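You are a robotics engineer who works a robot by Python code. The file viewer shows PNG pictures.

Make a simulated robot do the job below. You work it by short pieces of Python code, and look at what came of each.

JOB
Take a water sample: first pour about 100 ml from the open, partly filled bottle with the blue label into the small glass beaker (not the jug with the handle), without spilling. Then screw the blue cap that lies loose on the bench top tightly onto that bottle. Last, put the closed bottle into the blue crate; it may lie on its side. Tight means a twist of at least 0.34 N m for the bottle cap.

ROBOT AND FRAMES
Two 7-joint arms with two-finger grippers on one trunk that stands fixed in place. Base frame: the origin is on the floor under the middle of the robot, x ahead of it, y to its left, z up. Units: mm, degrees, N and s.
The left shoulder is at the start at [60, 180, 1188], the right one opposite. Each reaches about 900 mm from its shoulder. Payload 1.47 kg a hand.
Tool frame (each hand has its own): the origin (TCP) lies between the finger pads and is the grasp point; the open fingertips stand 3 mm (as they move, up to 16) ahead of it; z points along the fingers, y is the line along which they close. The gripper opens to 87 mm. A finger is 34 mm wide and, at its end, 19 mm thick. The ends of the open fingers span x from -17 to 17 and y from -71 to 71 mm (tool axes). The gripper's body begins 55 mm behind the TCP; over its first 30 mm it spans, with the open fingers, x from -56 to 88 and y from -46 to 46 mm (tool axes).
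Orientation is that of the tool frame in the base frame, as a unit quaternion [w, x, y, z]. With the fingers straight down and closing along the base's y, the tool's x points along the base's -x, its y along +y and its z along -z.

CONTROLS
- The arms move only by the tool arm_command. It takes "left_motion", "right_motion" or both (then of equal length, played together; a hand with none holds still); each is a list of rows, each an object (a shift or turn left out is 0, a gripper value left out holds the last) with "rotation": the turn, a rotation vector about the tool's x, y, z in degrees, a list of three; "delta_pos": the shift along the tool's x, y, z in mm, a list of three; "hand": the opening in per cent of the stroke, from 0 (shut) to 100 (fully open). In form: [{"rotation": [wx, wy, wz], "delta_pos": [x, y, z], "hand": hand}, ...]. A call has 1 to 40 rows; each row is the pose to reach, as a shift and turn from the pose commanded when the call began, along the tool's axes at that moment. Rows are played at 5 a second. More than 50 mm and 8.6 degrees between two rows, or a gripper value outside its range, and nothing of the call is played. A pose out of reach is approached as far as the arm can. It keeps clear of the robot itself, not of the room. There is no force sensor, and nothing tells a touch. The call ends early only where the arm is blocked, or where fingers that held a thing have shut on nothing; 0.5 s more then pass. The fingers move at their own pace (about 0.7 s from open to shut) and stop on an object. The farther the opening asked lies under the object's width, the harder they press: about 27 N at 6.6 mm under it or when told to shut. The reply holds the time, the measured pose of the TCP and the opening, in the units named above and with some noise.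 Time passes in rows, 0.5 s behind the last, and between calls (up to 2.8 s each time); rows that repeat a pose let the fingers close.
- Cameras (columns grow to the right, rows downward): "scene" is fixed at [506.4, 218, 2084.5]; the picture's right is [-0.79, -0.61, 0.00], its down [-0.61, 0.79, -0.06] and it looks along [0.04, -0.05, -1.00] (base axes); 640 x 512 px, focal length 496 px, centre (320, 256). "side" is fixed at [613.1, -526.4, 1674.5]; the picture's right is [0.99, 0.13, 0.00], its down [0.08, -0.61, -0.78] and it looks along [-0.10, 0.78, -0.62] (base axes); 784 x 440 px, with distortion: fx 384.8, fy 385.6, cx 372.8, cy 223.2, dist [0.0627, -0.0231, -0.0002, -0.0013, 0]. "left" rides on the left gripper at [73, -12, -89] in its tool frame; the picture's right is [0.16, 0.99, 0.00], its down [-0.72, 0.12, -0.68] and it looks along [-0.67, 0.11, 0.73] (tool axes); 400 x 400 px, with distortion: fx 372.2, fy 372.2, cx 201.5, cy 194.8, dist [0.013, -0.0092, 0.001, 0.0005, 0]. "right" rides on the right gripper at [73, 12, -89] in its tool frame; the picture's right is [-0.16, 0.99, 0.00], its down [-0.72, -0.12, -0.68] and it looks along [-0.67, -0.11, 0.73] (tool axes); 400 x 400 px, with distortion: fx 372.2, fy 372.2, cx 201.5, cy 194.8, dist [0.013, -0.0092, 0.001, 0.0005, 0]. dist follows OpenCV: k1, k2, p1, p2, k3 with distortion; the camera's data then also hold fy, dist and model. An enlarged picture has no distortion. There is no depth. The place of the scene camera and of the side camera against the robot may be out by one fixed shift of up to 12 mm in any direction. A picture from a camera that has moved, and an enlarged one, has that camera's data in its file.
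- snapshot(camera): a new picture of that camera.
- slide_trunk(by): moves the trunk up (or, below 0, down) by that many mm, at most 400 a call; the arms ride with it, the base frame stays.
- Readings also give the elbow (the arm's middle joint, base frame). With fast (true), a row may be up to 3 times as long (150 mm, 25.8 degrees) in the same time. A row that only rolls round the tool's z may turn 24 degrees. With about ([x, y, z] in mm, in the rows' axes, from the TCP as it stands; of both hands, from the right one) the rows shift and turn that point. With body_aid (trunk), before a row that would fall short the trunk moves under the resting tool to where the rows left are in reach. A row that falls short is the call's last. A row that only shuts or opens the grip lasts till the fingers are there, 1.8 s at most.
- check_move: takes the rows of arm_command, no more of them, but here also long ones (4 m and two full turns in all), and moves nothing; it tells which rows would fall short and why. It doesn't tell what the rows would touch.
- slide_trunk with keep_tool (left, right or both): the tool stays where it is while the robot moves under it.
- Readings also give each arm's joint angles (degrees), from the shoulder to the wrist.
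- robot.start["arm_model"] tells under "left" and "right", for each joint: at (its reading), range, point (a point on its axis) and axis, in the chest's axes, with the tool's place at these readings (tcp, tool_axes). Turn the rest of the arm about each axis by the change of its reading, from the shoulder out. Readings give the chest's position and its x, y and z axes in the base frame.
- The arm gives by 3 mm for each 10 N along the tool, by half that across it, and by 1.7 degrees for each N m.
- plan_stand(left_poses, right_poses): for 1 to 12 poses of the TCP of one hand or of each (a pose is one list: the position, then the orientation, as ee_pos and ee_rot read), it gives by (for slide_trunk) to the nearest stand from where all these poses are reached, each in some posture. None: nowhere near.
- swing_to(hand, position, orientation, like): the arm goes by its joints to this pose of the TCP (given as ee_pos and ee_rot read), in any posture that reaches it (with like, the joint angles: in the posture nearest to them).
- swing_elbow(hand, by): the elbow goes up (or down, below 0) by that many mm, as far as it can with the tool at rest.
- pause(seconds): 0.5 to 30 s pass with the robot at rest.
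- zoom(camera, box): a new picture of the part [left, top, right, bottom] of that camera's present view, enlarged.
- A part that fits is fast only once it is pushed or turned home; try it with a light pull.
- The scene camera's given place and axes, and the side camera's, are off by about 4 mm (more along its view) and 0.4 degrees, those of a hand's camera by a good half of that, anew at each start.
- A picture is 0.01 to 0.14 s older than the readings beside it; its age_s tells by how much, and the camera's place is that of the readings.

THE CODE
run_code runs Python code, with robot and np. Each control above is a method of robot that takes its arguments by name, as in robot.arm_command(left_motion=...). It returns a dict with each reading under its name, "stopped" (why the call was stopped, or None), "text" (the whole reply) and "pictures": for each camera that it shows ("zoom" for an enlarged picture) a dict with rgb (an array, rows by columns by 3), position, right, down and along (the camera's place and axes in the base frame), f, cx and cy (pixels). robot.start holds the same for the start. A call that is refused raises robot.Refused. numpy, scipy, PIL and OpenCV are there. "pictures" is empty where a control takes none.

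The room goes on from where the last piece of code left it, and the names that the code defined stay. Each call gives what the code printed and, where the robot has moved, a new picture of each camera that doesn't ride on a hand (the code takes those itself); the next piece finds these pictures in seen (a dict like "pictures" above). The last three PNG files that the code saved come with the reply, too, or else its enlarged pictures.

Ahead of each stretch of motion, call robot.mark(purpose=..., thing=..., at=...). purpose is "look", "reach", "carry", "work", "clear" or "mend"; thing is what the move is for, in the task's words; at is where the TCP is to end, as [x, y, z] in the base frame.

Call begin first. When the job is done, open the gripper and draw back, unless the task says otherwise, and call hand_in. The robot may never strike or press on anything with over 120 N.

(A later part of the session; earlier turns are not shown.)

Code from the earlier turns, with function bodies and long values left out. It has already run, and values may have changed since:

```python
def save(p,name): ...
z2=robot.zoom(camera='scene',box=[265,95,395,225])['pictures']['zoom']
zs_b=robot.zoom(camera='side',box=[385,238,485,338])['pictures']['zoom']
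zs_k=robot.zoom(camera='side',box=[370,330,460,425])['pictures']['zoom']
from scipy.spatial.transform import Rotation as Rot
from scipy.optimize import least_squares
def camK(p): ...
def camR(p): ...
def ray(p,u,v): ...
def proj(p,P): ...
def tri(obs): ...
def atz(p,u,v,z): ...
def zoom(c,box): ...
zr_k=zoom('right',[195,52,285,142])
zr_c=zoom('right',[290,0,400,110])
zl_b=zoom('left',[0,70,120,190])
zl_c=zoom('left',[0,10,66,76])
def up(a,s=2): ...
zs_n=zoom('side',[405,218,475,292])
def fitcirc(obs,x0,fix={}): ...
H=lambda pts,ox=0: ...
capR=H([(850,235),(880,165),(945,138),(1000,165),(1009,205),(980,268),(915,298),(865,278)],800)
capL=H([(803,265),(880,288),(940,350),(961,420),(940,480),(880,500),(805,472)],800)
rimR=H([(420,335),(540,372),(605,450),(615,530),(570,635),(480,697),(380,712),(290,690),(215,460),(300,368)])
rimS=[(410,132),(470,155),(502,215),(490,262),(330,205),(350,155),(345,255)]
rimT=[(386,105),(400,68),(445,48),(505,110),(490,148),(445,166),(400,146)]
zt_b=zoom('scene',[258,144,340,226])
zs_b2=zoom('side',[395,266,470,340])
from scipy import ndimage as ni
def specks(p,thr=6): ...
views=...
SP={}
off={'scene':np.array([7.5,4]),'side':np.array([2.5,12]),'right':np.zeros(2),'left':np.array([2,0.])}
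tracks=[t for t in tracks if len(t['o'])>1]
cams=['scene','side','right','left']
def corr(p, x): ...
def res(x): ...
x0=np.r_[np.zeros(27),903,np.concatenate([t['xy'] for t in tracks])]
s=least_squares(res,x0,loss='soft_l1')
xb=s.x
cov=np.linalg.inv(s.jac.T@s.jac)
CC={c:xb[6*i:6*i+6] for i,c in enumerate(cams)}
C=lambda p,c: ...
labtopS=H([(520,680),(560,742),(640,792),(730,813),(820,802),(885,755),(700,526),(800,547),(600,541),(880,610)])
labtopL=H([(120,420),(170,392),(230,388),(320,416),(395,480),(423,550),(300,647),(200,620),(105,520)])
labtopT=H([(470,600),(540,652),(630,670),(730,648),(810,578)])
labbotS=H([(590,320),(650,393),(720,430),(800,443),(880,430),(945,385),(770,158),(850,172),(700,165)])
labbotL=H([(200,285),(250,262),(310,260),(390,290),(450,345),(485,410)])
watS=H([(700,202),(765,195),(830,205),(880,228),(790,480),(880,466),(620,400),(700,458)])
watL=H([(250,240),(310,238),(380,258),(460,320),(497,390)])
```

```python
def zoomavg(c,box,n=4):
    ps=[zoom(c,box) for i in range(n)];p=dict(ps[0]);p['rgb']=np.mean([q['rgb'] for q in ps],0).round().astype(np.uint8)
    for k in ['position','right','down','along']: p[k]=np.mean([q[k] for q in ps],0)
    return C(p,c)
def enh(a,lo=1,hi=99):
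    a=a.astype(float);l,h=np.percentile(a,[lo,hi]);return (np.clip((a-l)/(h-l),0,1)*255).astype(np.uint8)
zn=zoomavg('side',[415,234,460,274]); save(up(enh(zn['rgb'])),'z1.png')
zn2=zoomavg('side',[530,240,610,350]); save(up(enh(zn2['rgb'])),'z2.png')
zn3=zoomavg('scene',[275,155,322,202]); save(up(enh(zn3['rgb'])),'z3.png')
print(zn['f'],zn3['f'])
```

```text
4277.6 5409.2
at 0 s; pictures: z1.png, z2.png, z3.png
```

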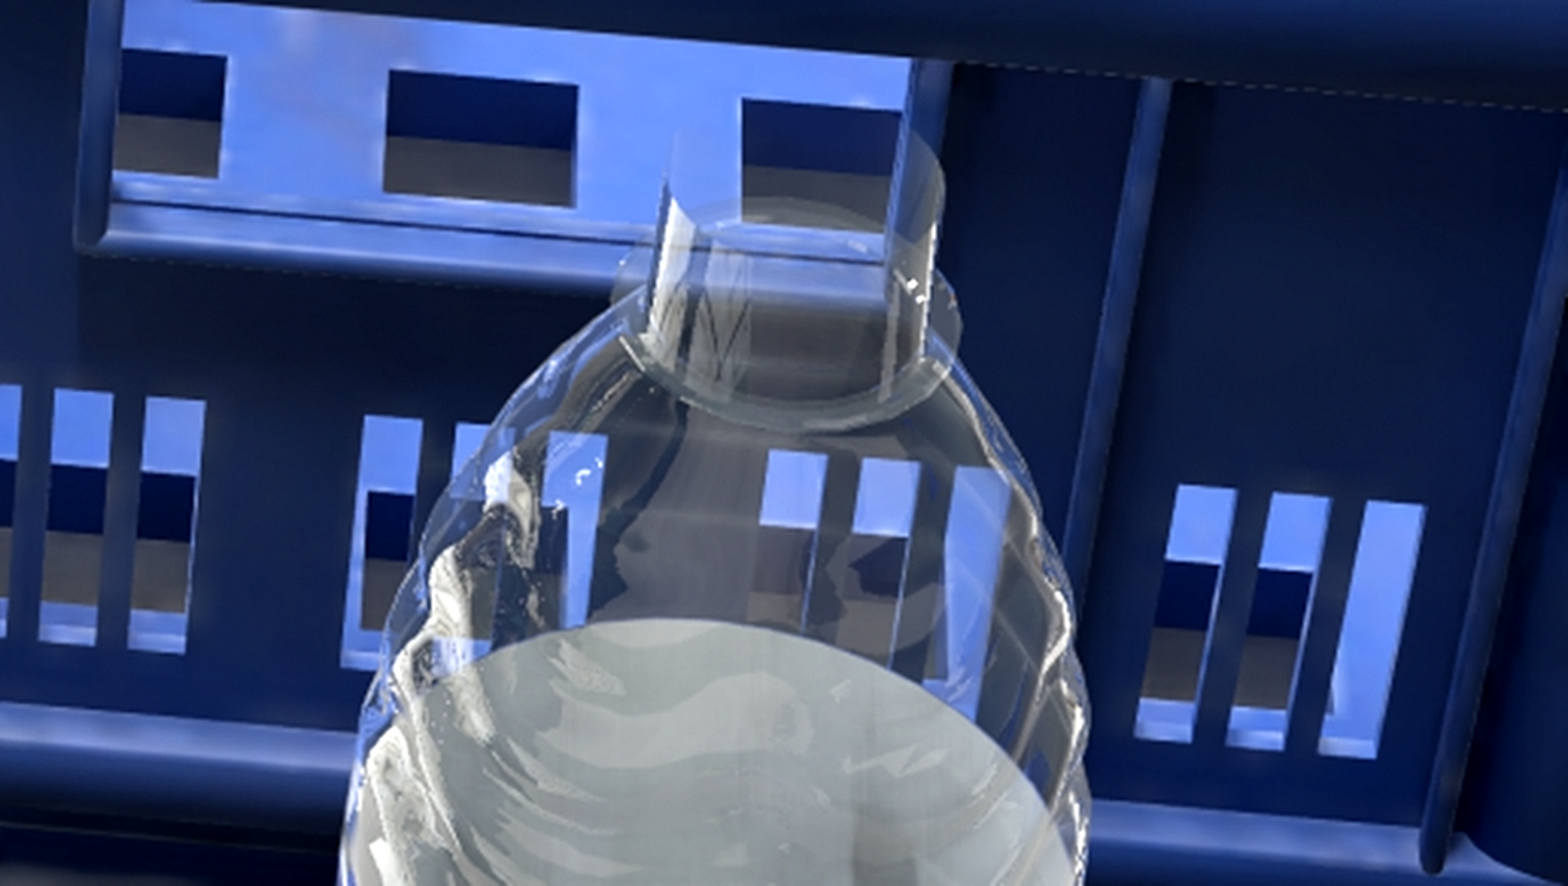

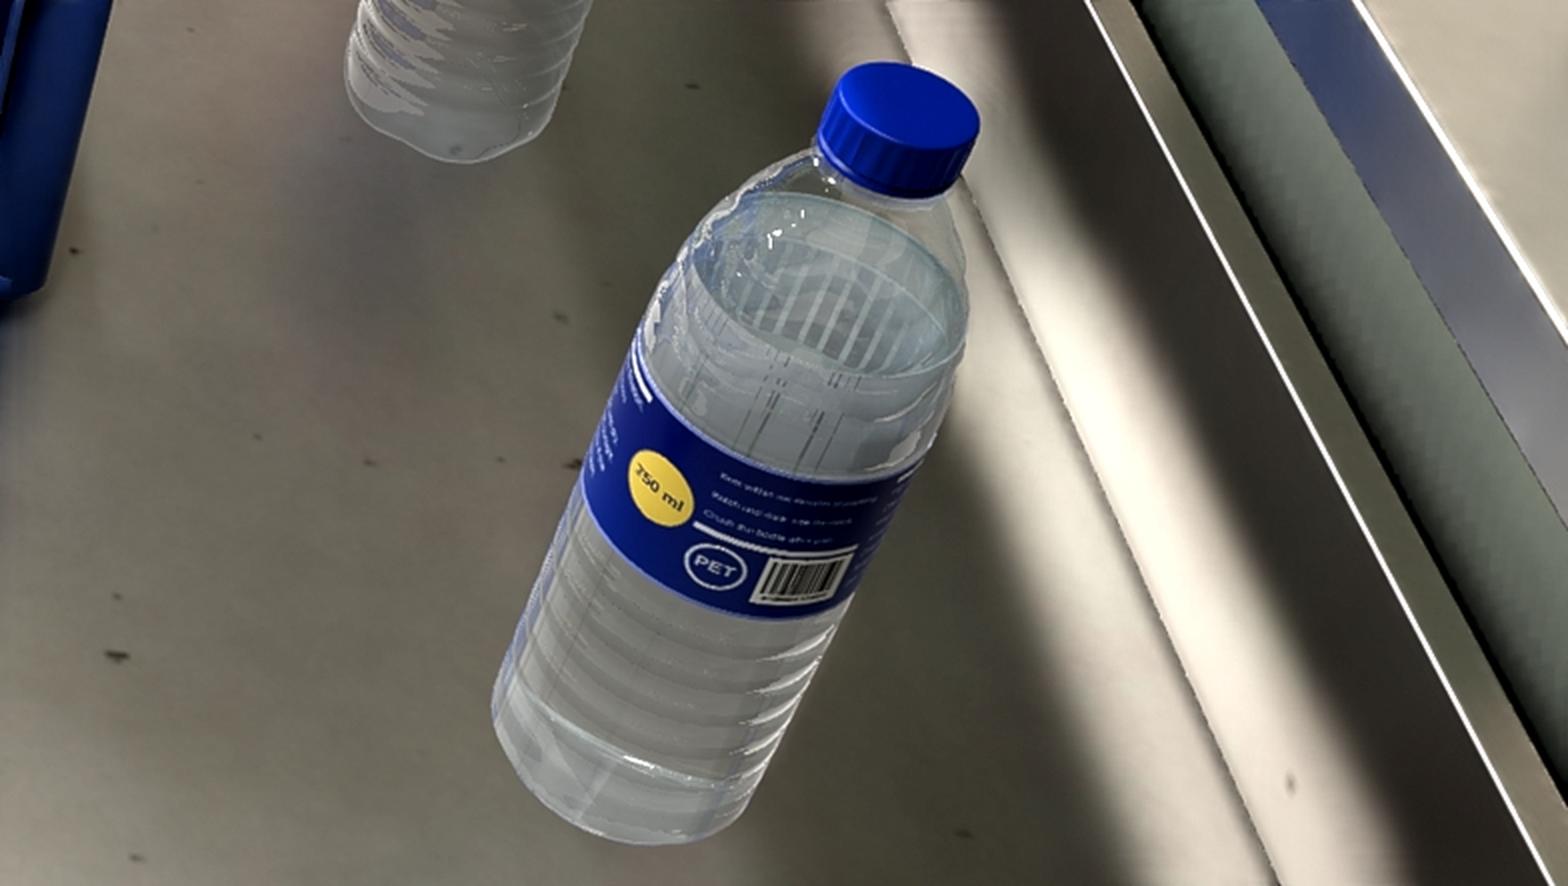

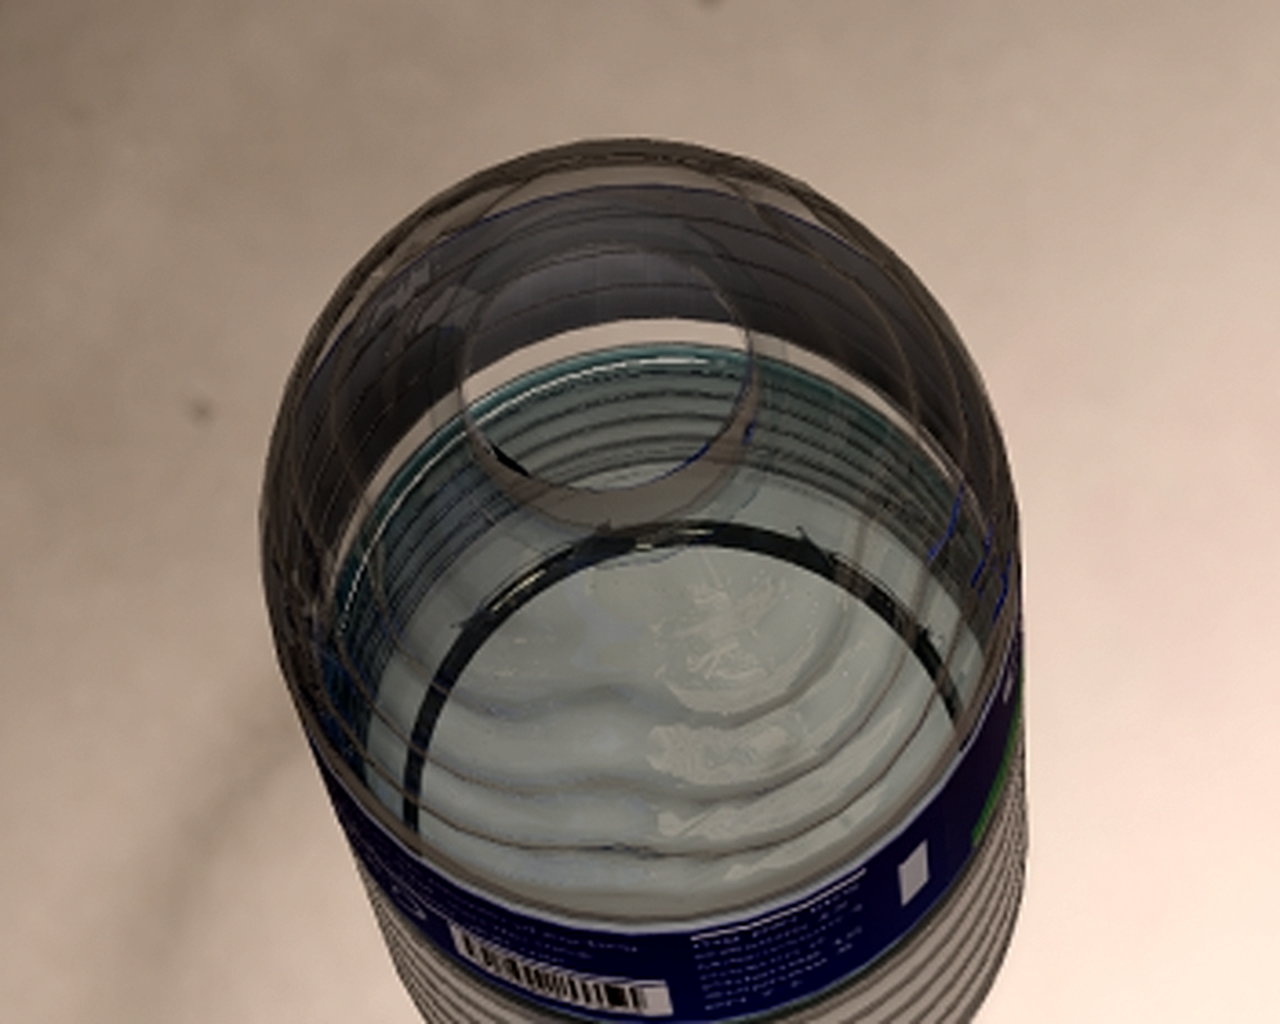

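```python
mS=H([(668,165),(675,200),(700,228),(760,262),(944,180),(935,150),(912,122),(930,225),(680,130)])
mT=H([(461,360),(490,440),(540,480),(600,491),(670,475),(725,420),(750,350),(735,280),(700,235)])
print('mouth',fitcirc([(zn,mS),(zn3,mT)],[668,67,1140,13]))
print('mouth S',fitcirc([(zn,mS)],[668,67,1140,13],{0:668.6,1:67.4}))
fS=H([(611,290),(625,345),(700,408),(810,431),(900,410),(960,325),(945,275),(790,198),(700,208)])
print('flange',fitcirc([(zn,fS)],[668,67,1140,13],{1:67.4}))
# profile from the silhouette: for each silhouette point a hyperbola r(z); envelope
sil=H([(640,290),(590,325),(540,370),(490,425),(450,480),(420,550),(388,630),(365,700),(350,780),(340,860),(955,360),(990,410),(1020,455),(1045,530),(1072,600),(1088,700),(1090,800),(1085,870)])
B0=np.array([668.6,67.4]);zz=np.arange(1050,1150,4.)
def hyper(p,u,v,B): return np.array([np.linalg.norm(atz(p,u,v,z)[:2]-B) for z in zz])
def dens(pts):
    pts=np.array(pts);return np.concatenate([np.linspace(a,b,6) for a,b in zip(pts,pts[1:])])
rl=np.min([hyper(zn,u,v,B0) for u,v in dens(sil[:10])],0);rr=np.min([hyper(zn,u,v,B0) for u,v in dens(sil[10:])],0)
print(np.c_[zz-903.2,rl,rr].round(1))
zt2=zoomavg('scene',[155,62,240,147],1)
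zc1=zoomavg('scene',[70,190,330,450],1); save(up(zc1['rgb']),'z1.png')
zc2=zoomavg('side',[350,140,510,285],1); save(up(zc2['rgb']),'z2.png')
save(zt2,'z3.png')
```

```text
mouth (array([ 667.8,   67.9, 1155. ,   12.9]), np.float64(1.34))
mouth S (array([ 668.6,   67.4, 1154.9,   12.7]), np.float64(0.64))
flange (array([ 668.3,   67.4, 1138.4,   16.1]), np.float64(0.24))
[[146.8  37.6  43.4]
 [150.8  36.6  41.1]
 [154.8  36.   39.2]
 [158.8  36.   37.5]
 [162.8  35.9  36.2]
 [166.8  35.8  35.4]
 [170.8  35.6  35. ]
 [174.8  35.3  34.7]
 [178.8  34.9  34.4]
 [182.8  34.2  33.8]
 [186.8  33.5  33.2]
 [190.8  32.7  32.4]
 [194.8  31.9  31.5]
 [198.8  31.   30.3]
 [202.8  29.9  28.7]
 [206.8  28.3  27.2]
 [210.8  26.4  25.7]
 [214.8  24.4  23.9]
 [218.8  22.2  21.5]
 [222.8  19.7  19.1]
 [226.8  17.   16.9]
 [230.8  14.8  15.6]
 [234.8  13.8  15.7]
 [238.8  14.3  16.9]
 [242.8  16.1  19.2]]
at 0 s; pictures: z1.png, z2.png, z3.png
```

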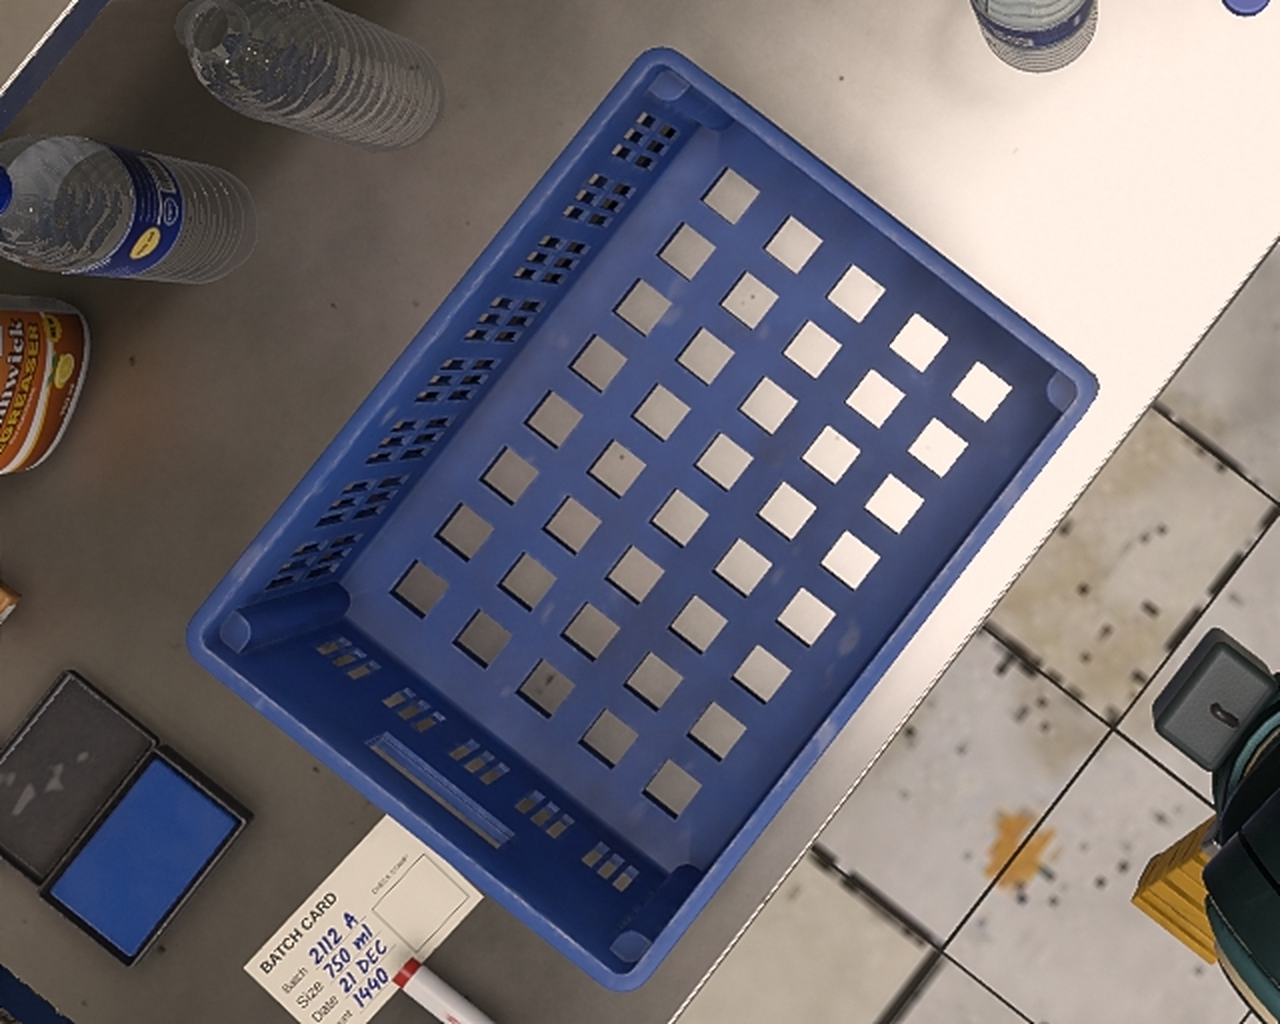

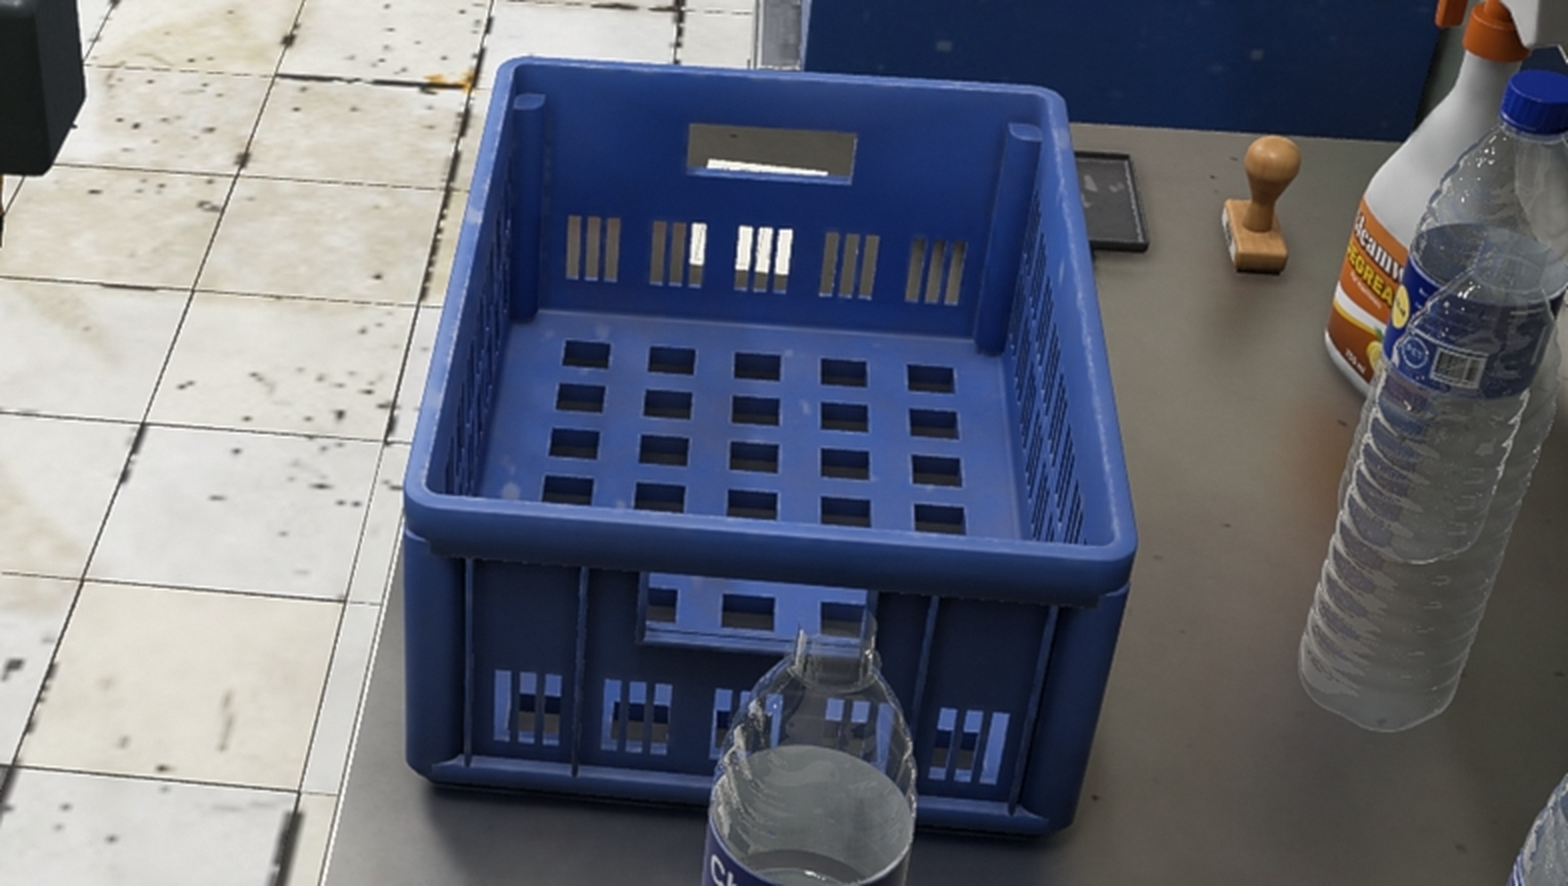

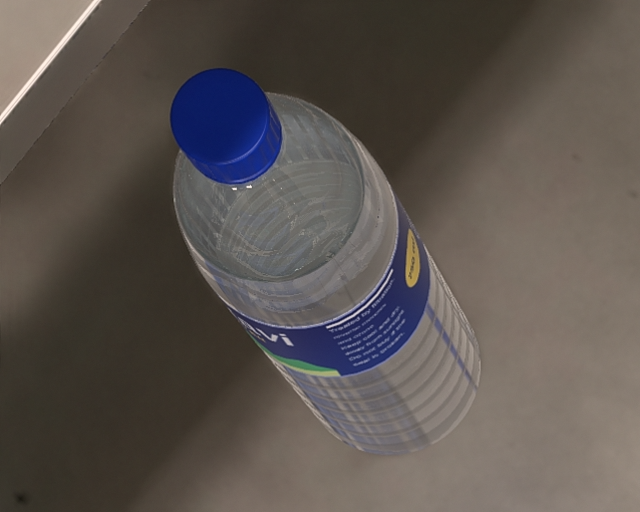

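```python
for n,a,b in [('near-front',(1088,384),(418,493)),('near-back',(664,56),(1124,550)),('far-back',(198,642),(1052,93)),('far-front',(622,982),(510,62)),('floor hole',(420,588),(931,379)),('floor hole',(672,789),(587,355))]:
    print(n,tri([(zc1,a[0]/2,a[1]/2),(zc2,b[0]/2,b[1]/2)]))
print('twin cap top',tri([(zt2,220,116),(zn2,906/2,106/2)]))
sc=C(robot.start['pictures']['scene'],'scene');sd=C(robot.start['pictures']['side'],'side')
print('bench edge',atz(zc1,1280/2,236/2,903),atz(zc1,668/2,1024/2,903))
print('jug',atz(sc,302,15,903),'scale',atz(sc,438,18,920), 'empty bottle',atz(sc,135,213,903))
print('shelf edge',[atz(sc,25,228,z) for z in (1300,1350,1400)],[atz(sd,600,210,z) for z in (1300,1350,1400)])
prof_z=np.array([0,3,10,20,100,108,165,175,183,191,199,207,215,223,230,235,252.]);prof_r=np.array([28,32,35,35.2,35.0,35.4,35.4,35,34,32.6,30.7,27.8,24.2,19.5,14.5,12.8,12.8])
def voxels(w=0.5,neck=None):
    z=np.arange(0.5,252,1.);r=np.interp(z,prof_z,prof_r)-w
    if neck: r=np.where(z>232,np.minimum(r,neck),r)
    x=np.arange(-36,36,0.25)+.125
    Z,X=np.meshgrid(z,x,indexing='ij');W=2*np.sqrt(np.clip(r[:,None]**2-X**2,0,None))*.25/1000
    return Z,X,W,r[-1]
def vol_at(th,vx,head=0):
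    Z,X,W,rn=vx;t=np.radians(th);h=Z*np.cos(t)-X*np.sin(t);hl=min(252*np.cos(t)-rn*np.sin(t),1e9)
    return W[h<hl+head].sum()
vx=voxels();V0=vx[2][vx[0]<97].sum();print('V0',V0,'total',vx[2].sum())
for th in range(70,92,1): print(th,[round(vol_at(th,vx,h)) for h in (0,2,4,6)])
```

```text
near-front (array([ 507.6,  222.4, 1073.9]), [0.0, 0.0])
near-back (array([ 788.1,  222.9, 1071.8]), [2.7, 2.7])
far-back (array([ 788.6,  604.1, 1071.3]), [2.7, 2.7])
far-front (array([ 507.7,  604.4, 1071.4]), [1.3, 1.3])
floor hole (array([746.6, 560.2, 915.9]), [0.5, 0.5])
floor hole (array([556.5, 561.1, 915. ]), [0.6, 0.6])
twin cap top (array([ 945.3,   67.5, 1157.4]), [0.3, 0.3])
bench edge [471.6  83.5 903. ] [473.5 672.9 903. ]
jug [ 937.3 -281.5  903. ] scale [ 668.4 -468.7  920. ] empty bottle [953.3 345.3 903. ]
shelf edge [array([ 922.9,  424. , 1300. ]), array([ 895.9,  410.3, 1350. ]), array([ 868.8,  396.5, 1400. ])] [array([ 905.2,    7.8, 1300. ]), array([ 865.3,  -65.8, 1350. ]), array([ 825.4, -139.3, 1400. ])]
V0 359.4392196273985 total 802.8534448297005
70 [728, 739, 750, 760]
71 [720, 732, 744, 755]
72 [711, 724, 737, 748]
73 [701, 715, 728, 741]
74 [689, 704, 719, 733]
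75 [676, 693, 708, 723]
76 [661, 679, 697, 713]
77 [644, 664, 682, 700]
78 [624, 645, 666, 685]
79 [600, 624, 646, 668]
80 [572, 598, 623, 647]
81 [540, 568, 595, 621]
82 [507, 536, 564, 592]
83 [471, 501, 530, 560]
84 [435, 465, 495, 525]
85 [398, 428, 459, 490]
86 [361, 391, 422, 453]
87 [324, 354, 385, 416]
88 [287, 317, 347, 378]
89 [250, 280, 310, 341]
90 [216, 244, 274, 304]
91 [181, 209, 237, 267]
at 0 s; pictures: none, as the robot has not moved
```

```python
zg=zoomavg('side',[150,90,340,250],1); save(up(zg['rgb']),'z1.png')
zg2=zoomavg('scene',[460,20,620,170],1); save(up(zg2['rgb']),'z2.png')
zg3=zoomavg('scene',[310,310,470,470],1); save(up(zg3['rgb']),'z3.png')
def Q2R(q): return Rot.from_quat([q[1],q[2],q[3],q[0]]).as_matrix()
def R2Q(R): q=Rot.from_matrix(R).as_quat();return [float(q[3]),float(q[0]),float(q[1]),float(q[2])]
AM=robot.start['arm_model']
def fk(h,q,chest=None):
    m=AM[h];R=np.eye(3);t=np.zeros(3);pts=[]
    for a0,p,ax,a in zip(m['at'],m['point'],m['axis'],q):
        p=np.array(p);pts.append(R@p+t)
        Ri=Rot.from_rotvec(np.array(ax)/np.linalg.norm(ax)*(a-a0),degrees=True).as_matrix()
        t=t+R@(p-Ri@p);R=R@Ri
    c=np.array(robot.start['chest position'] if chest is None else chest)
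    return R@np.array(m['tcp'])+t+c,R@np.array(m['tool_axes']).T,np.array(pts)+c
def ik(h,P,R,q0,w=0.05):
    rg=np.array(AM[h]['range']);q0=np.clip(q0,rg[:,0]+.01,rg[:,1]-.01)
    def r(q):
        p,Rq,_=fk(h,q);return np.r_[p-P,Rot.from_matrix(Rq@R.T).as_rotvec(degrees=True)*3,w*(q-q0)]
    s=least_squares(r,q0,bounds=(rg[:,0],rg[:,1]));return s.x,np.linalg.norm(s.fun[:6])
print(fk('left',robot.start['left_joint angles'])[0],fk('right',robot.start['right_joint angles'])[0])
for i in range(3):
    r=robot.snapshot(camera='left');print(r['text'])
```

```text
[ 380.24411624  267.73945323 1434.84954567] [ 439.02297704 -154.37775495 1383.30218198]
taken
taken
taken
at 0 s; pictures: z1.png, z2.png, z3.png
```

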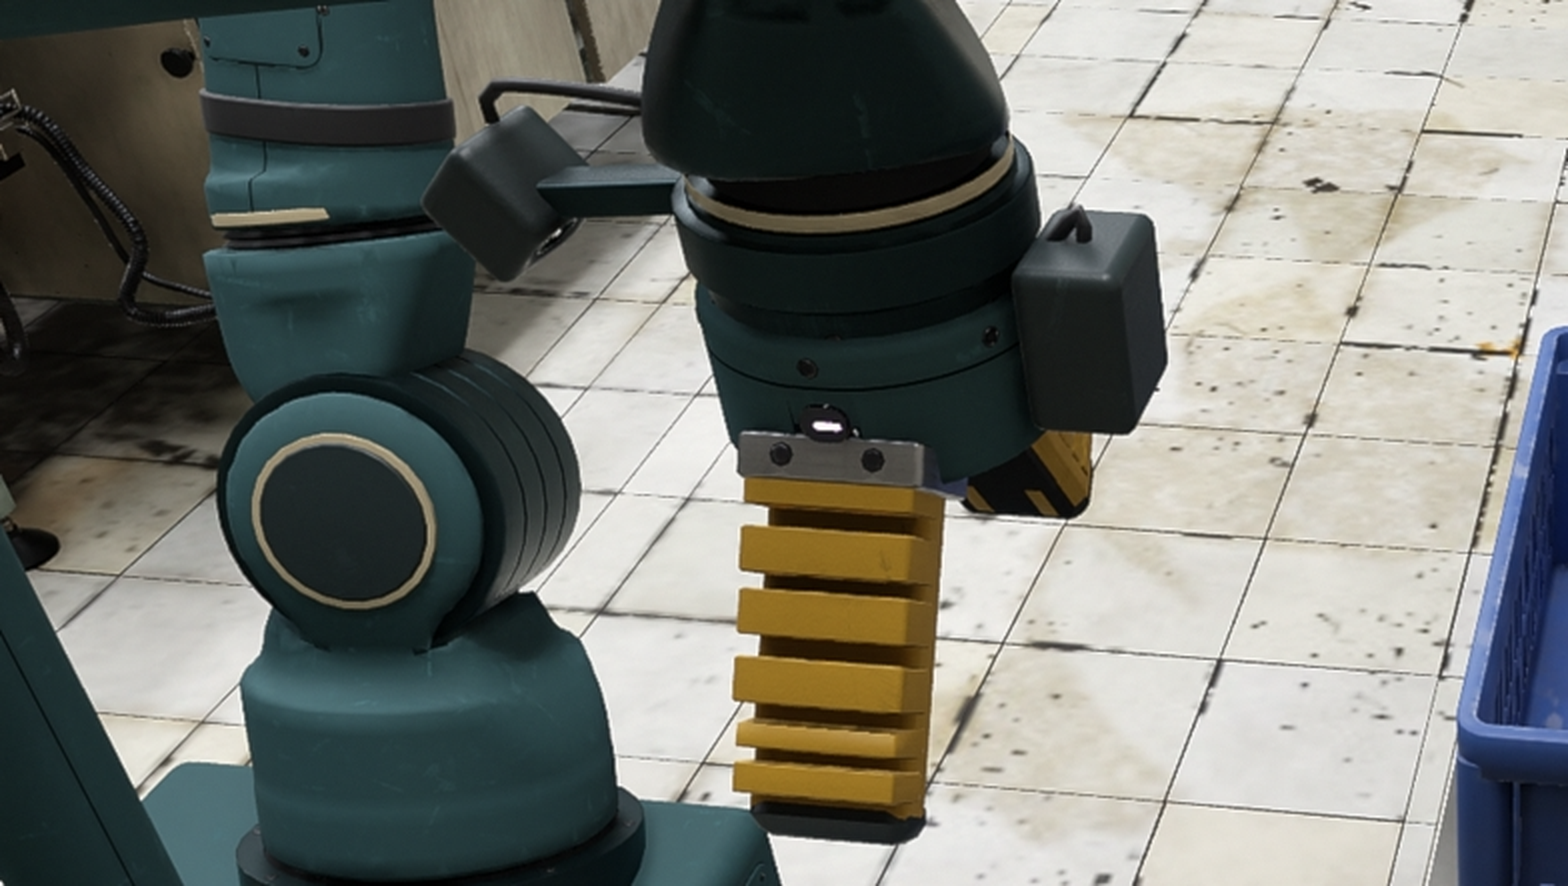

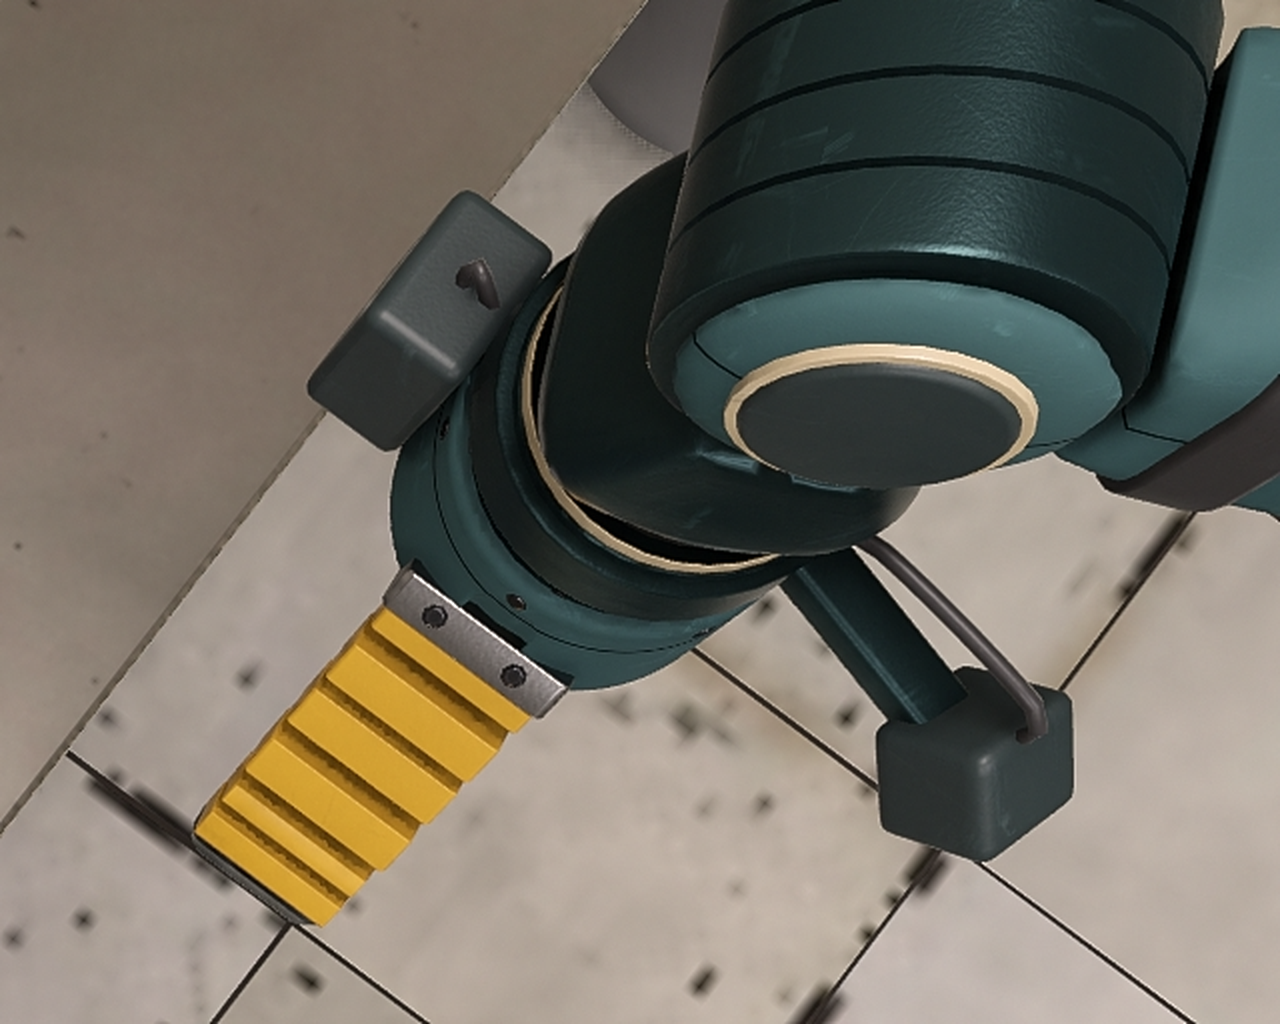

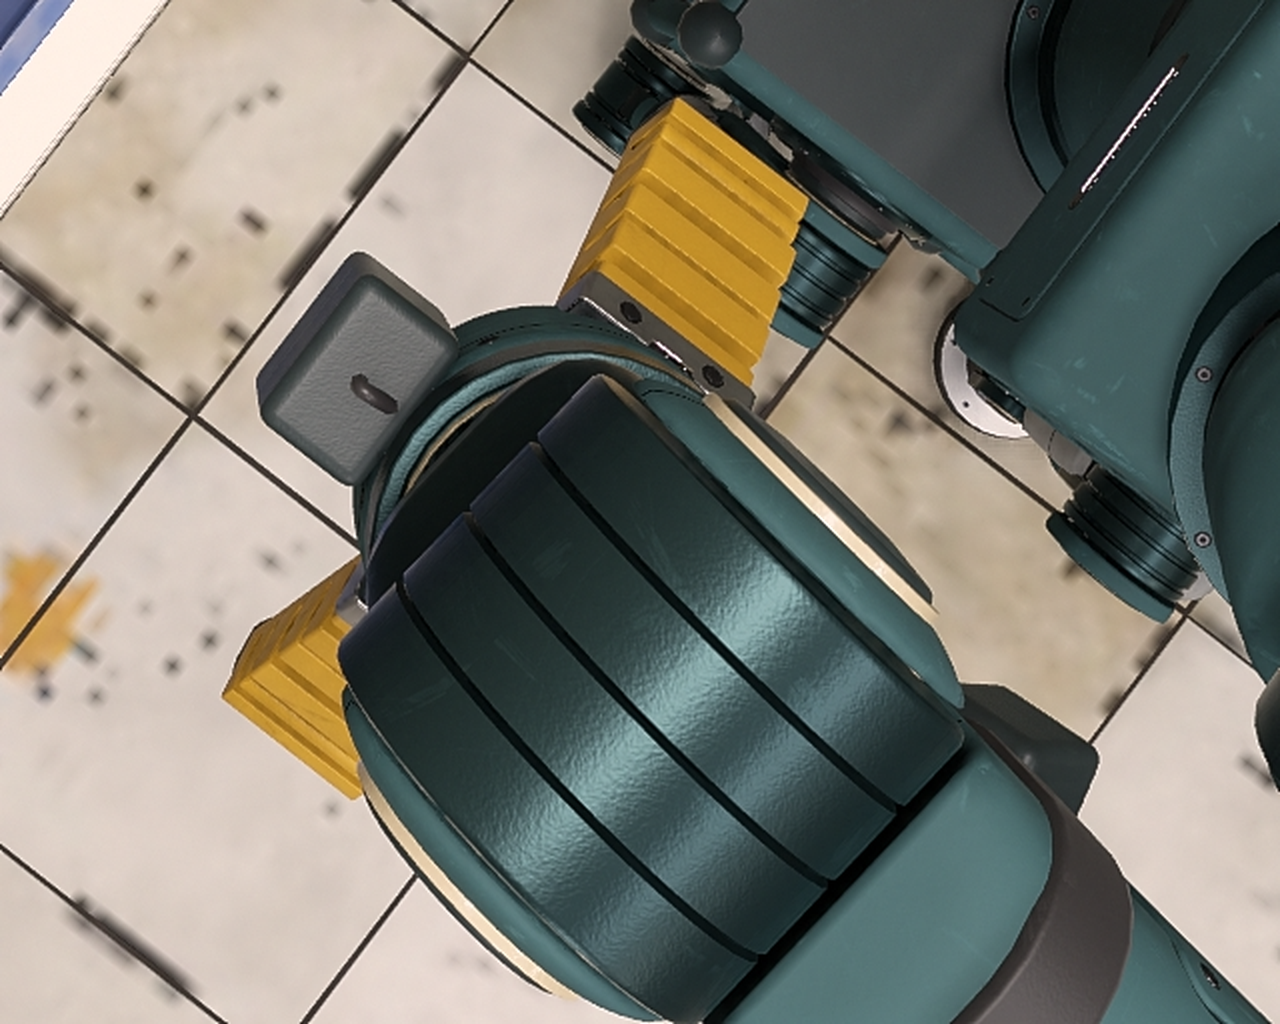

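```python
def toolpt(p,u,v,P,R,ax,val):
    o,d=ray(p,u,v);o=R.T@(o-P);d=R.T@d;return (o+d*(val-o[ax])/d[ax]).round(1)
PR=np.array(robot.start['right_ee_pos']);RR=Q2R(robot.start['right_ee_rot']);PL=np.array(robot.start['left_ee_pos']);RL=Q2R(robot.start['left_ee_rot'])
print(robot.start['right_ee_rot'],robot.start['left_ee_rot'])
pr=robot.start['pictures']['right'];pl=robot.start['pictures']['left']
for u,v in [(812,312),(850,352),(990,550),(1600,232),(1570,270),(1405,520)]: print(toolpt(pr,(u-800)/2,v/2,PR,RR,0,17))
for u,v in [(0,258),(20,305),(195,560),(798,326),(765,338),(740,375),(590,592)]: print(toolpt(pl,u/2,v/2,PL,RL,0,17))
print('side view of right finger')
for u,v in [(925,835),(900,842),(927,812),(944,500),(925,445),(1090,505),(965,500)]: print(toolpt(zg,u/2,v/2,PR,RR,0,-17))
zg4=zoomavg('side',[265,10,345,85],1); save(up(zg4['rgb']),'z1.png')
a=zoom('left',[260,150,400,320]);b=zoom('right',[0,140,140,300]);save(up(np.hstack([enh(a['rgb']**0.5),enh(b['rgb']**0.5)])),'z2.png')
```

```text
[0.0, 0.0, 1.0, 0.0] [0.0, 0.0, 1.0, 0.0]
[ 17.  -55.2   0.3]
[ 17.  -45.1 -10.9]
[ 17.  -17.4 -46.1]
[17.  54.4 -6. ]
[ 17.   48.3 -13.1]
[ 17.   22.2 -47.2]
[ 17.  -51.6 -12.5]
[ 17.  -46.3 -20.8]
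[ 17.  -20.9 -51.6]
[17.  54.  -3.9]
[17.  47.5 -7.9]
[ 17.   40.7 -16.8]
[ 17.   14.2 -51.1]
side view of right finger
[-17.  -63.9   0.9]
[-17.  -75.1  -6.9]
[-17.  -60.9  -2.7]
[-17.  -24.8 -54.9]
[-17.  -29.  -70.1]
[-17.   61.2  -0.1]
[-17.  -14.4 -48.4]
at 0 s; pictures: z1.png, z2.png
```

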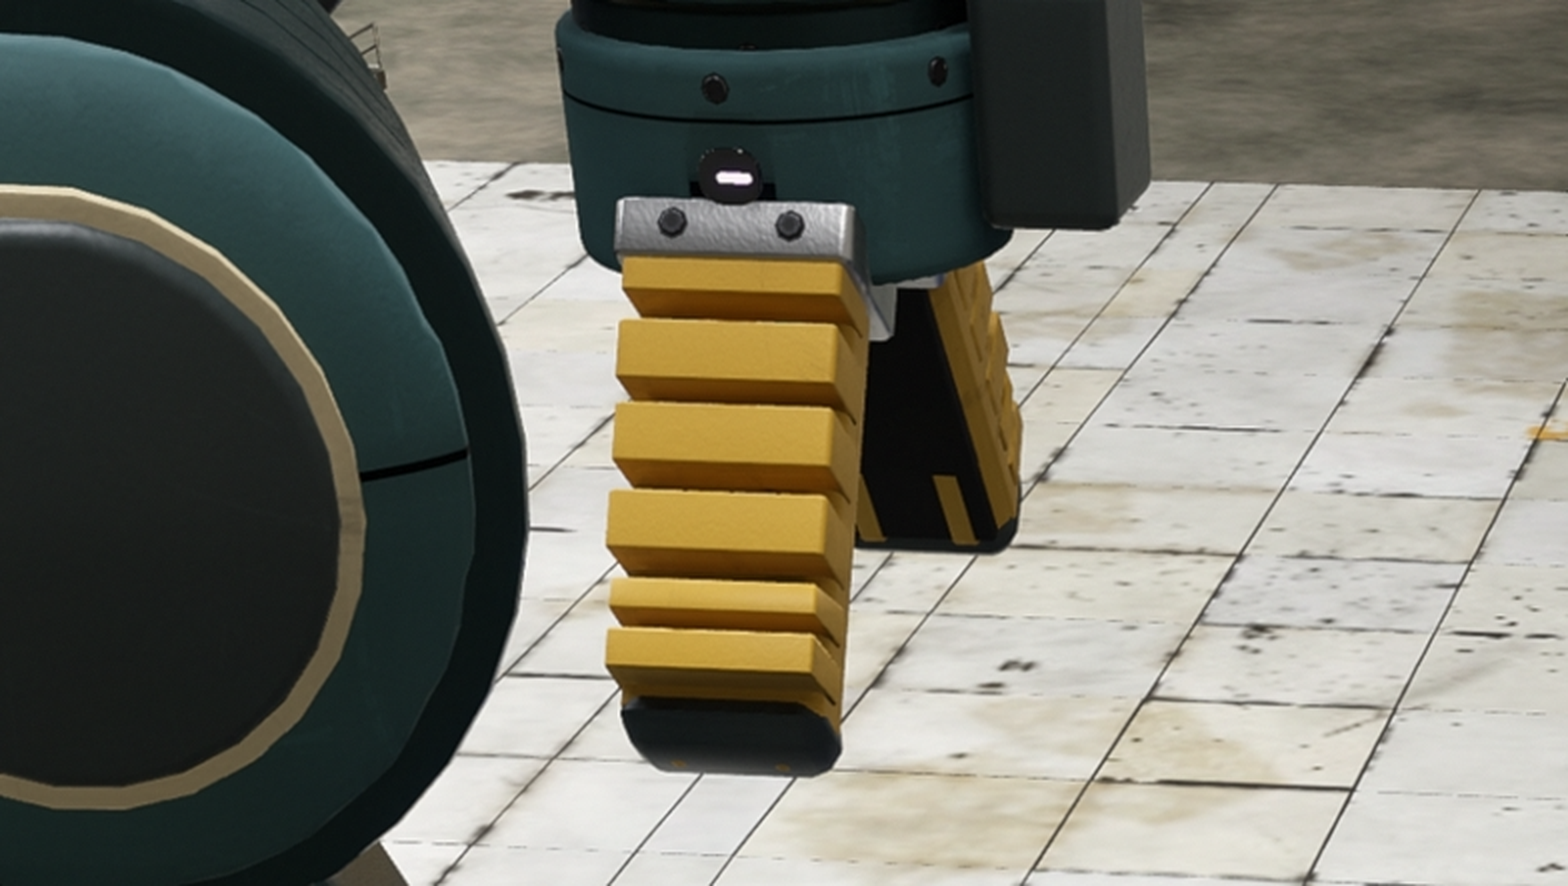

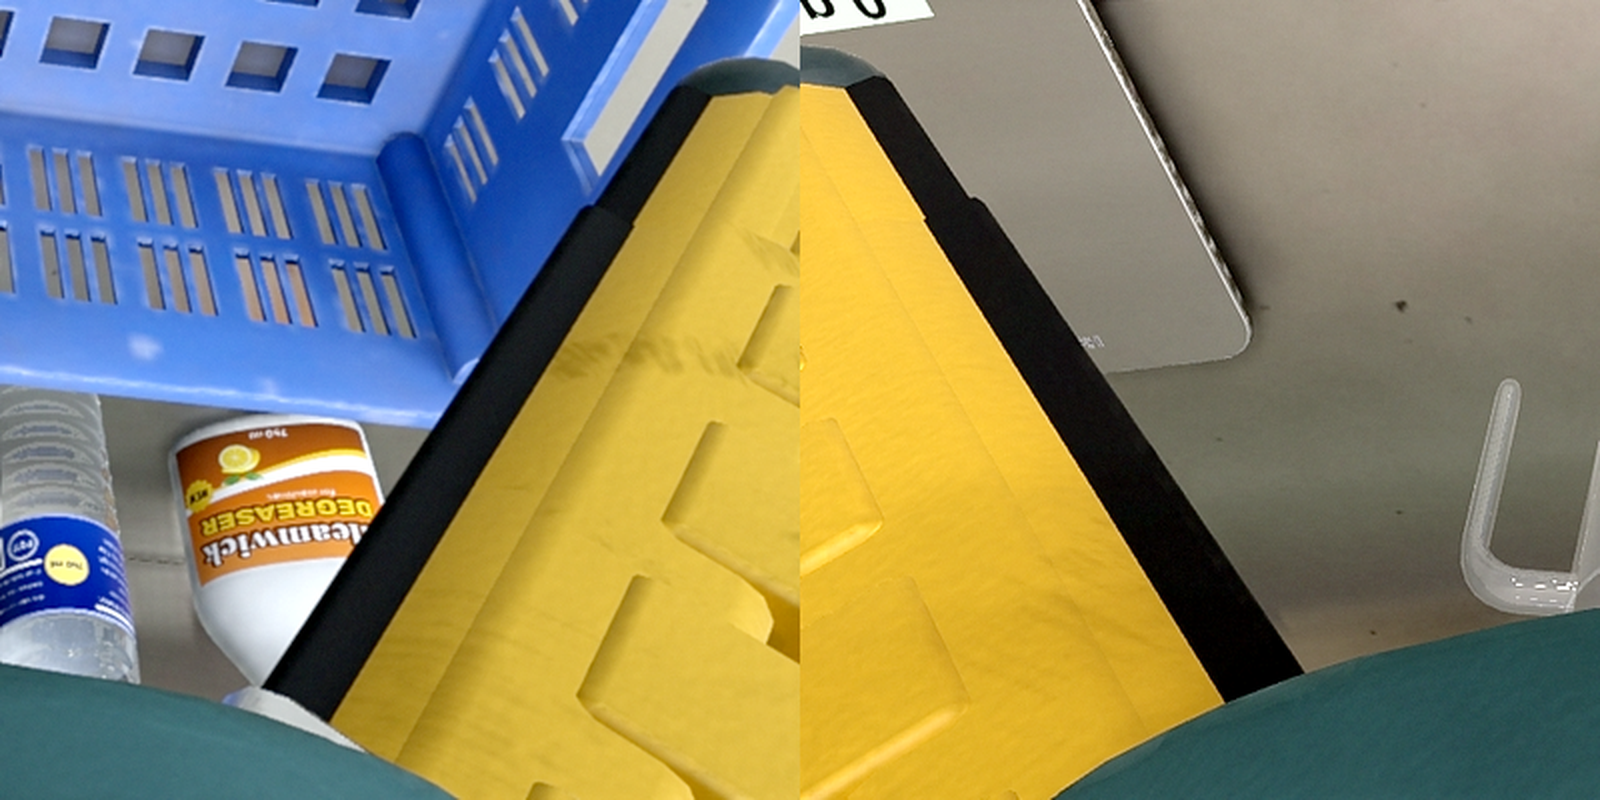

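```python
from scipy.spatial.transform import Slerp
CMD={'left':[PL.copy(),RL.copy()],'right':[PR.copy(),RR.copy()]}
LAST=robot.start
Rx=lambda a:Rot.from_euler('x',a,degrees=True).as_matrix()
Ry=lambda a:Rot.from_euler('y',a,degrees=True).as_matrix()
Rz=lambda a:Rot.from_euler('z',a,degrees=True).as_matrix()
RD=RL.copy();RF=Ry(-90)@RD;print(RF.round(2))
def rows(h,poses):
    P0,R0=CMD[h];out=[];prev=np.zeros(3)
    for p in poses:
        rv=Rot.from_matrix(R0.T@p[1]).as_rotvec(degrees=True);n=np.linalg.norm(rv)
        if n>1e-6:
            rv=min([rv*(1+k*360/n) for k in (-2,-1,0,1)],key=lambda c:np.linalg.norm(c-prev))
        prev=rv
        d={'delta_pos':[float(v) for v in R0.T@(np.array(p[0])-P0)],'rotation':[float(v) for v in rv]}
        if len(p)>2 and p[2] is not None: d['hand']=float(p[2])
        out.append(d)
    return out
def steps(h,poses):
    ps=[CMD[h]]+list(poses)
    return round(max(np.linalg.norm(np.array(a[0])-b[0]) for a,b in zip(ps,ps[1:])),1),round(max(np.degrees(Rot.from_matrix(a[1].T@b[1]).magnitude()) for a,b in zip(ps,ps[1:])),1)
def report(r,hs):
    print('t',r['t'],'stopped',r['stopped'],'chest',r['chest position'])
    for h in hs:
        P=np.array(r[h+'_ee_pos']);R=Q2R(r[h+'_ee_rot'])
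        print(h,P,'err',(P-CMD[h][0]).round(1),'rot err',Rot.from_matrix(R@CMD[h][1].T).as_rotvec(degrees=True).round(2),'open',r[h+'_opening'],'q',r[h+'_joint angles'],'elbow',r[h+'_elbow'])
def go(**kw):
    global LAST
    r=robot.arm_command(**{h+'_motion':rows(h,p) for h,p in kw.items()});LAST=r
    for h,p in kw.items(): CMD[h]=[np.array(p[-1][0],float),p[-1][1].copy()]
    report(r,kw)
    if r['stopped']: print(r['text'])
    return r
def check(**kw):
    r=robot.check_move(**{h+'_motion':rows(h,p) for h,p in kw.items()});print(r['text']);return r
def ease(n,a=0.3):
    t=(np.arange(n)+.5)/n;v=np.minimum(1,np.minimum(t,1-t)/a);v=np.sin(v*np.pi/2);return np.cumsum(v)/v.sum()
def bez(cp,s):
    cp=[np.array(c,float) for c in cp]
    while len(cp)>1: cp=[a*(1-s)+b*s for a,b in zip(cp,cp[1:])]
    return cp[0]
def slerp(A,B,s): return Rot.from_rotvec(Rot.from_matrix(B@A.T).as_rotvec()*np.clip(s,0,1)).as_matrix()@A
G=np.array([663.5,67.4,1037.])
n=22;e=ease(n);er=np.r_[ease(17),np.ones(n-17)]
path=[(bez([PL,[430,170,1300],[450,67,1037],[540,67.4,1037],G],s),slerp(RD,RF,t),100) for s,t in zip(e,er)]
print(steps('left',path));q=np.array(robot.start['left_joint angles'])
for p in path:
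    q,err=ik('left',p[0],p[1],q);j=fk('left',q)[2];print(p[0].round(),q.round(),round(err,1),'elbow',j[3].round(),'wrist',j[5].round())
check(left=path)
pour=[(G+[0,0,20],RF),([650,20,1060],Rx(45)@RF),([643,-13,1035],Rx(90)@RF)]
for p in pour:
    q,err=ik('left',np.array(p[0]),p[1],q);j=fk('left',q)[2];print(q.round(),round(err,1),'elbow',j[3].round(),'wrist',j[5].round())
check(left=path+pour)
```

```text
[[-0.  0.  1.]
 [ 0.  1.  0.]
 [-1.  0. -0.]]
(np.float64(45.0), np.float64(6.8))
[ 381.  265. 1430.] [  9.  -7.  18.  91. -18.  97.   7.] 0.0 elbow [  51.  292. 1537.] wrist [ 378.  266. 1622.]
[ 385.  258. 1418.] [  9.  -9.  18.  95. -18.  92.   8.] 0.0 elbow [  43.  290. 1537.] wrist [ 371.  258. 1610.]
[ 391.  245. 1399.] [  8. -11.  18. 101. -18.  84.   9.] 0.0 elbow [  31.  289. 1537.] wrist [ 362.  245. 1589.]
[ 399.  228. 1372.] [  8. -13.  19. 108. -19.  73.  12.] 0.0 elbow [  18.  286. 1536.] wrist [ 350.  228. 1558.]
[ 408.  209. 1338.] [  7. -14.  20. 117. -21.  60.  17.] 0.0 elbow [   9.  284. 1536.] wrist [ 338.  209. 1518.]
[ 417.  188. 1301.] [  8. -14.  22. 126. -27.  46.  24.] 0.0 elbow [   9.  282. 1536.] wrist [ 327.  188. 1470.]
[ 428.  168. 1262.] [ 12. -12.  27. 134. -39.  33.  39.] 0.1 elbow [  21.  279. 1539.] wrist [ 318.  168. 1419.]
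[ 438.  150. 1224.] [ 15.  -7.  33. 140. -71.  24.  72.] 0.2 elbow [  51.  282. 1540.] wrist [ 311.  150. 1368.]
[ 450.  133. 1189.] [  15.    1.   34.  145. -111.   30.  112.] 0.2 elbow [ 103.  293. 1534.] wrist [ 306.  133. 1317.]
[ 463.  118. 1156.] [  14.   12.   35.  147. -129.   44.  128.] 6.6 elbow [ 171.  303. 1515.] wrist [ 312.  116. 1272.]
[ 476.  105. 1128.] [  12.   24.   33.  147. -140.   60.  137.] 10.9 elbow [ 239.  303. 1483.] wrist [ 318.  100. 1225.]
[ 492.   95. 1103.] [  10.   35.   29.  147. -153.   76.  142.] 5.1 elbow [ 297.  297. 1441.] wrist [ 318.   91. 1174.]
[ 509.   86. 1082.] [  10.   44.   25.  145. -163.   87.  144.] 0.0 elbow [ 338.  289. 1401.] wrist [ 323.   86. 1131.]
[ 527.   79. 1066.] [ -14.   48.   -2.  140. -164.   90.  163.] 0.4 elbow [ 347.  185. 1416.] wrist [ 337.   79. 1095.]
[ 548.   74. 1054.] [ -22.   54.  -11.  135. -164.   92.  171.] 0.1 elbow [ 357.  136. 1400.] wrist [ 356.   74. 1067.]
[ 570.   71. 1045.] [ -22.   58.  -13.  130. -164.   93.  172.] 1.6 elbow [ 366.  125. 1383.] wrist [ 377.   69. 1049.]
[ 593.   69. 1040.] [ -22.   60.  -13.  126. -164.   91.  172.] 2.9 elbow [ 371.  120. 1373.] wrist [ 400.   65. 1041.]
[ 615.   68. 1038.] [ -23.   60.  -14.  121. -164.   88.  172.] 3.6 elbow [ 373.  117. 1369.] wrist [ 423.   63. 1039.]
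[ 635.   67. 1037.] [ -23.   61.  -15.  118. -164.   85.  172.] 4.1 elbow [ 375.  115. 1365.] wrist [ 442.   62. 1038.]
[ 650.   67. 1037.] [ -23.   62.  -16.  115. -164.   82.  172.] 4.5 elbow [ 376.  113. 1362.] wrist [ 458.   62. 1038.]
[ 660.   67. 1037.] [ -23.   62.  -17.  113. -164.   81.  172.] 4.7 elbow [ 377.  112. 1360.] wrist [ 468.   61. 1038.]
[ 664.   67. 1037.] [ -23.   62.  -17.  112. -164.   80.  172.] 4.8 elbow [ 378.  112. 1359.] wrist [ 471.   61. 1038.]
left hand would fall short: row 10, 11, 12, 13, 14, 19, 20, 21, 22 (row 10: joint 4 at its end (1 is at the shoulder); short by 19.0 mm and 4.0 degrees; another posture of the arm reaches the last pose; with body_aid the robot looks for a place from which the rows are in reach)
[ -24.   60.  -18.  114. -164.   78.  172.] 3.9 elbow [ 368.  114. 1376.] wrist [ 471.   62. 1058.]
[ -40.   65.  -29.  114. -155.   75.  137.] 0.0 elbow [ 336.   27. 1375.] wrist [ 458.   20. 1060.]
[ -52.   76.  -39.  110. -146.   69.  102.] 0.0 elbow [ 301.  -55. 1335.] wrist [ 451.  -13. 1035.]
left hand would fall short: row 10, 11, 12, 13, 14, 19, 20, 21, 22, 23 (row 10: joint 4 at its end (1 is at the shoulder); short by 19.0 mm and 4.0 degrees; another posture of the arm reaches the last pose; with body_aid the robot looks for a place from which the rows are in reach)
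at 0 s; pictures: scene, side
```

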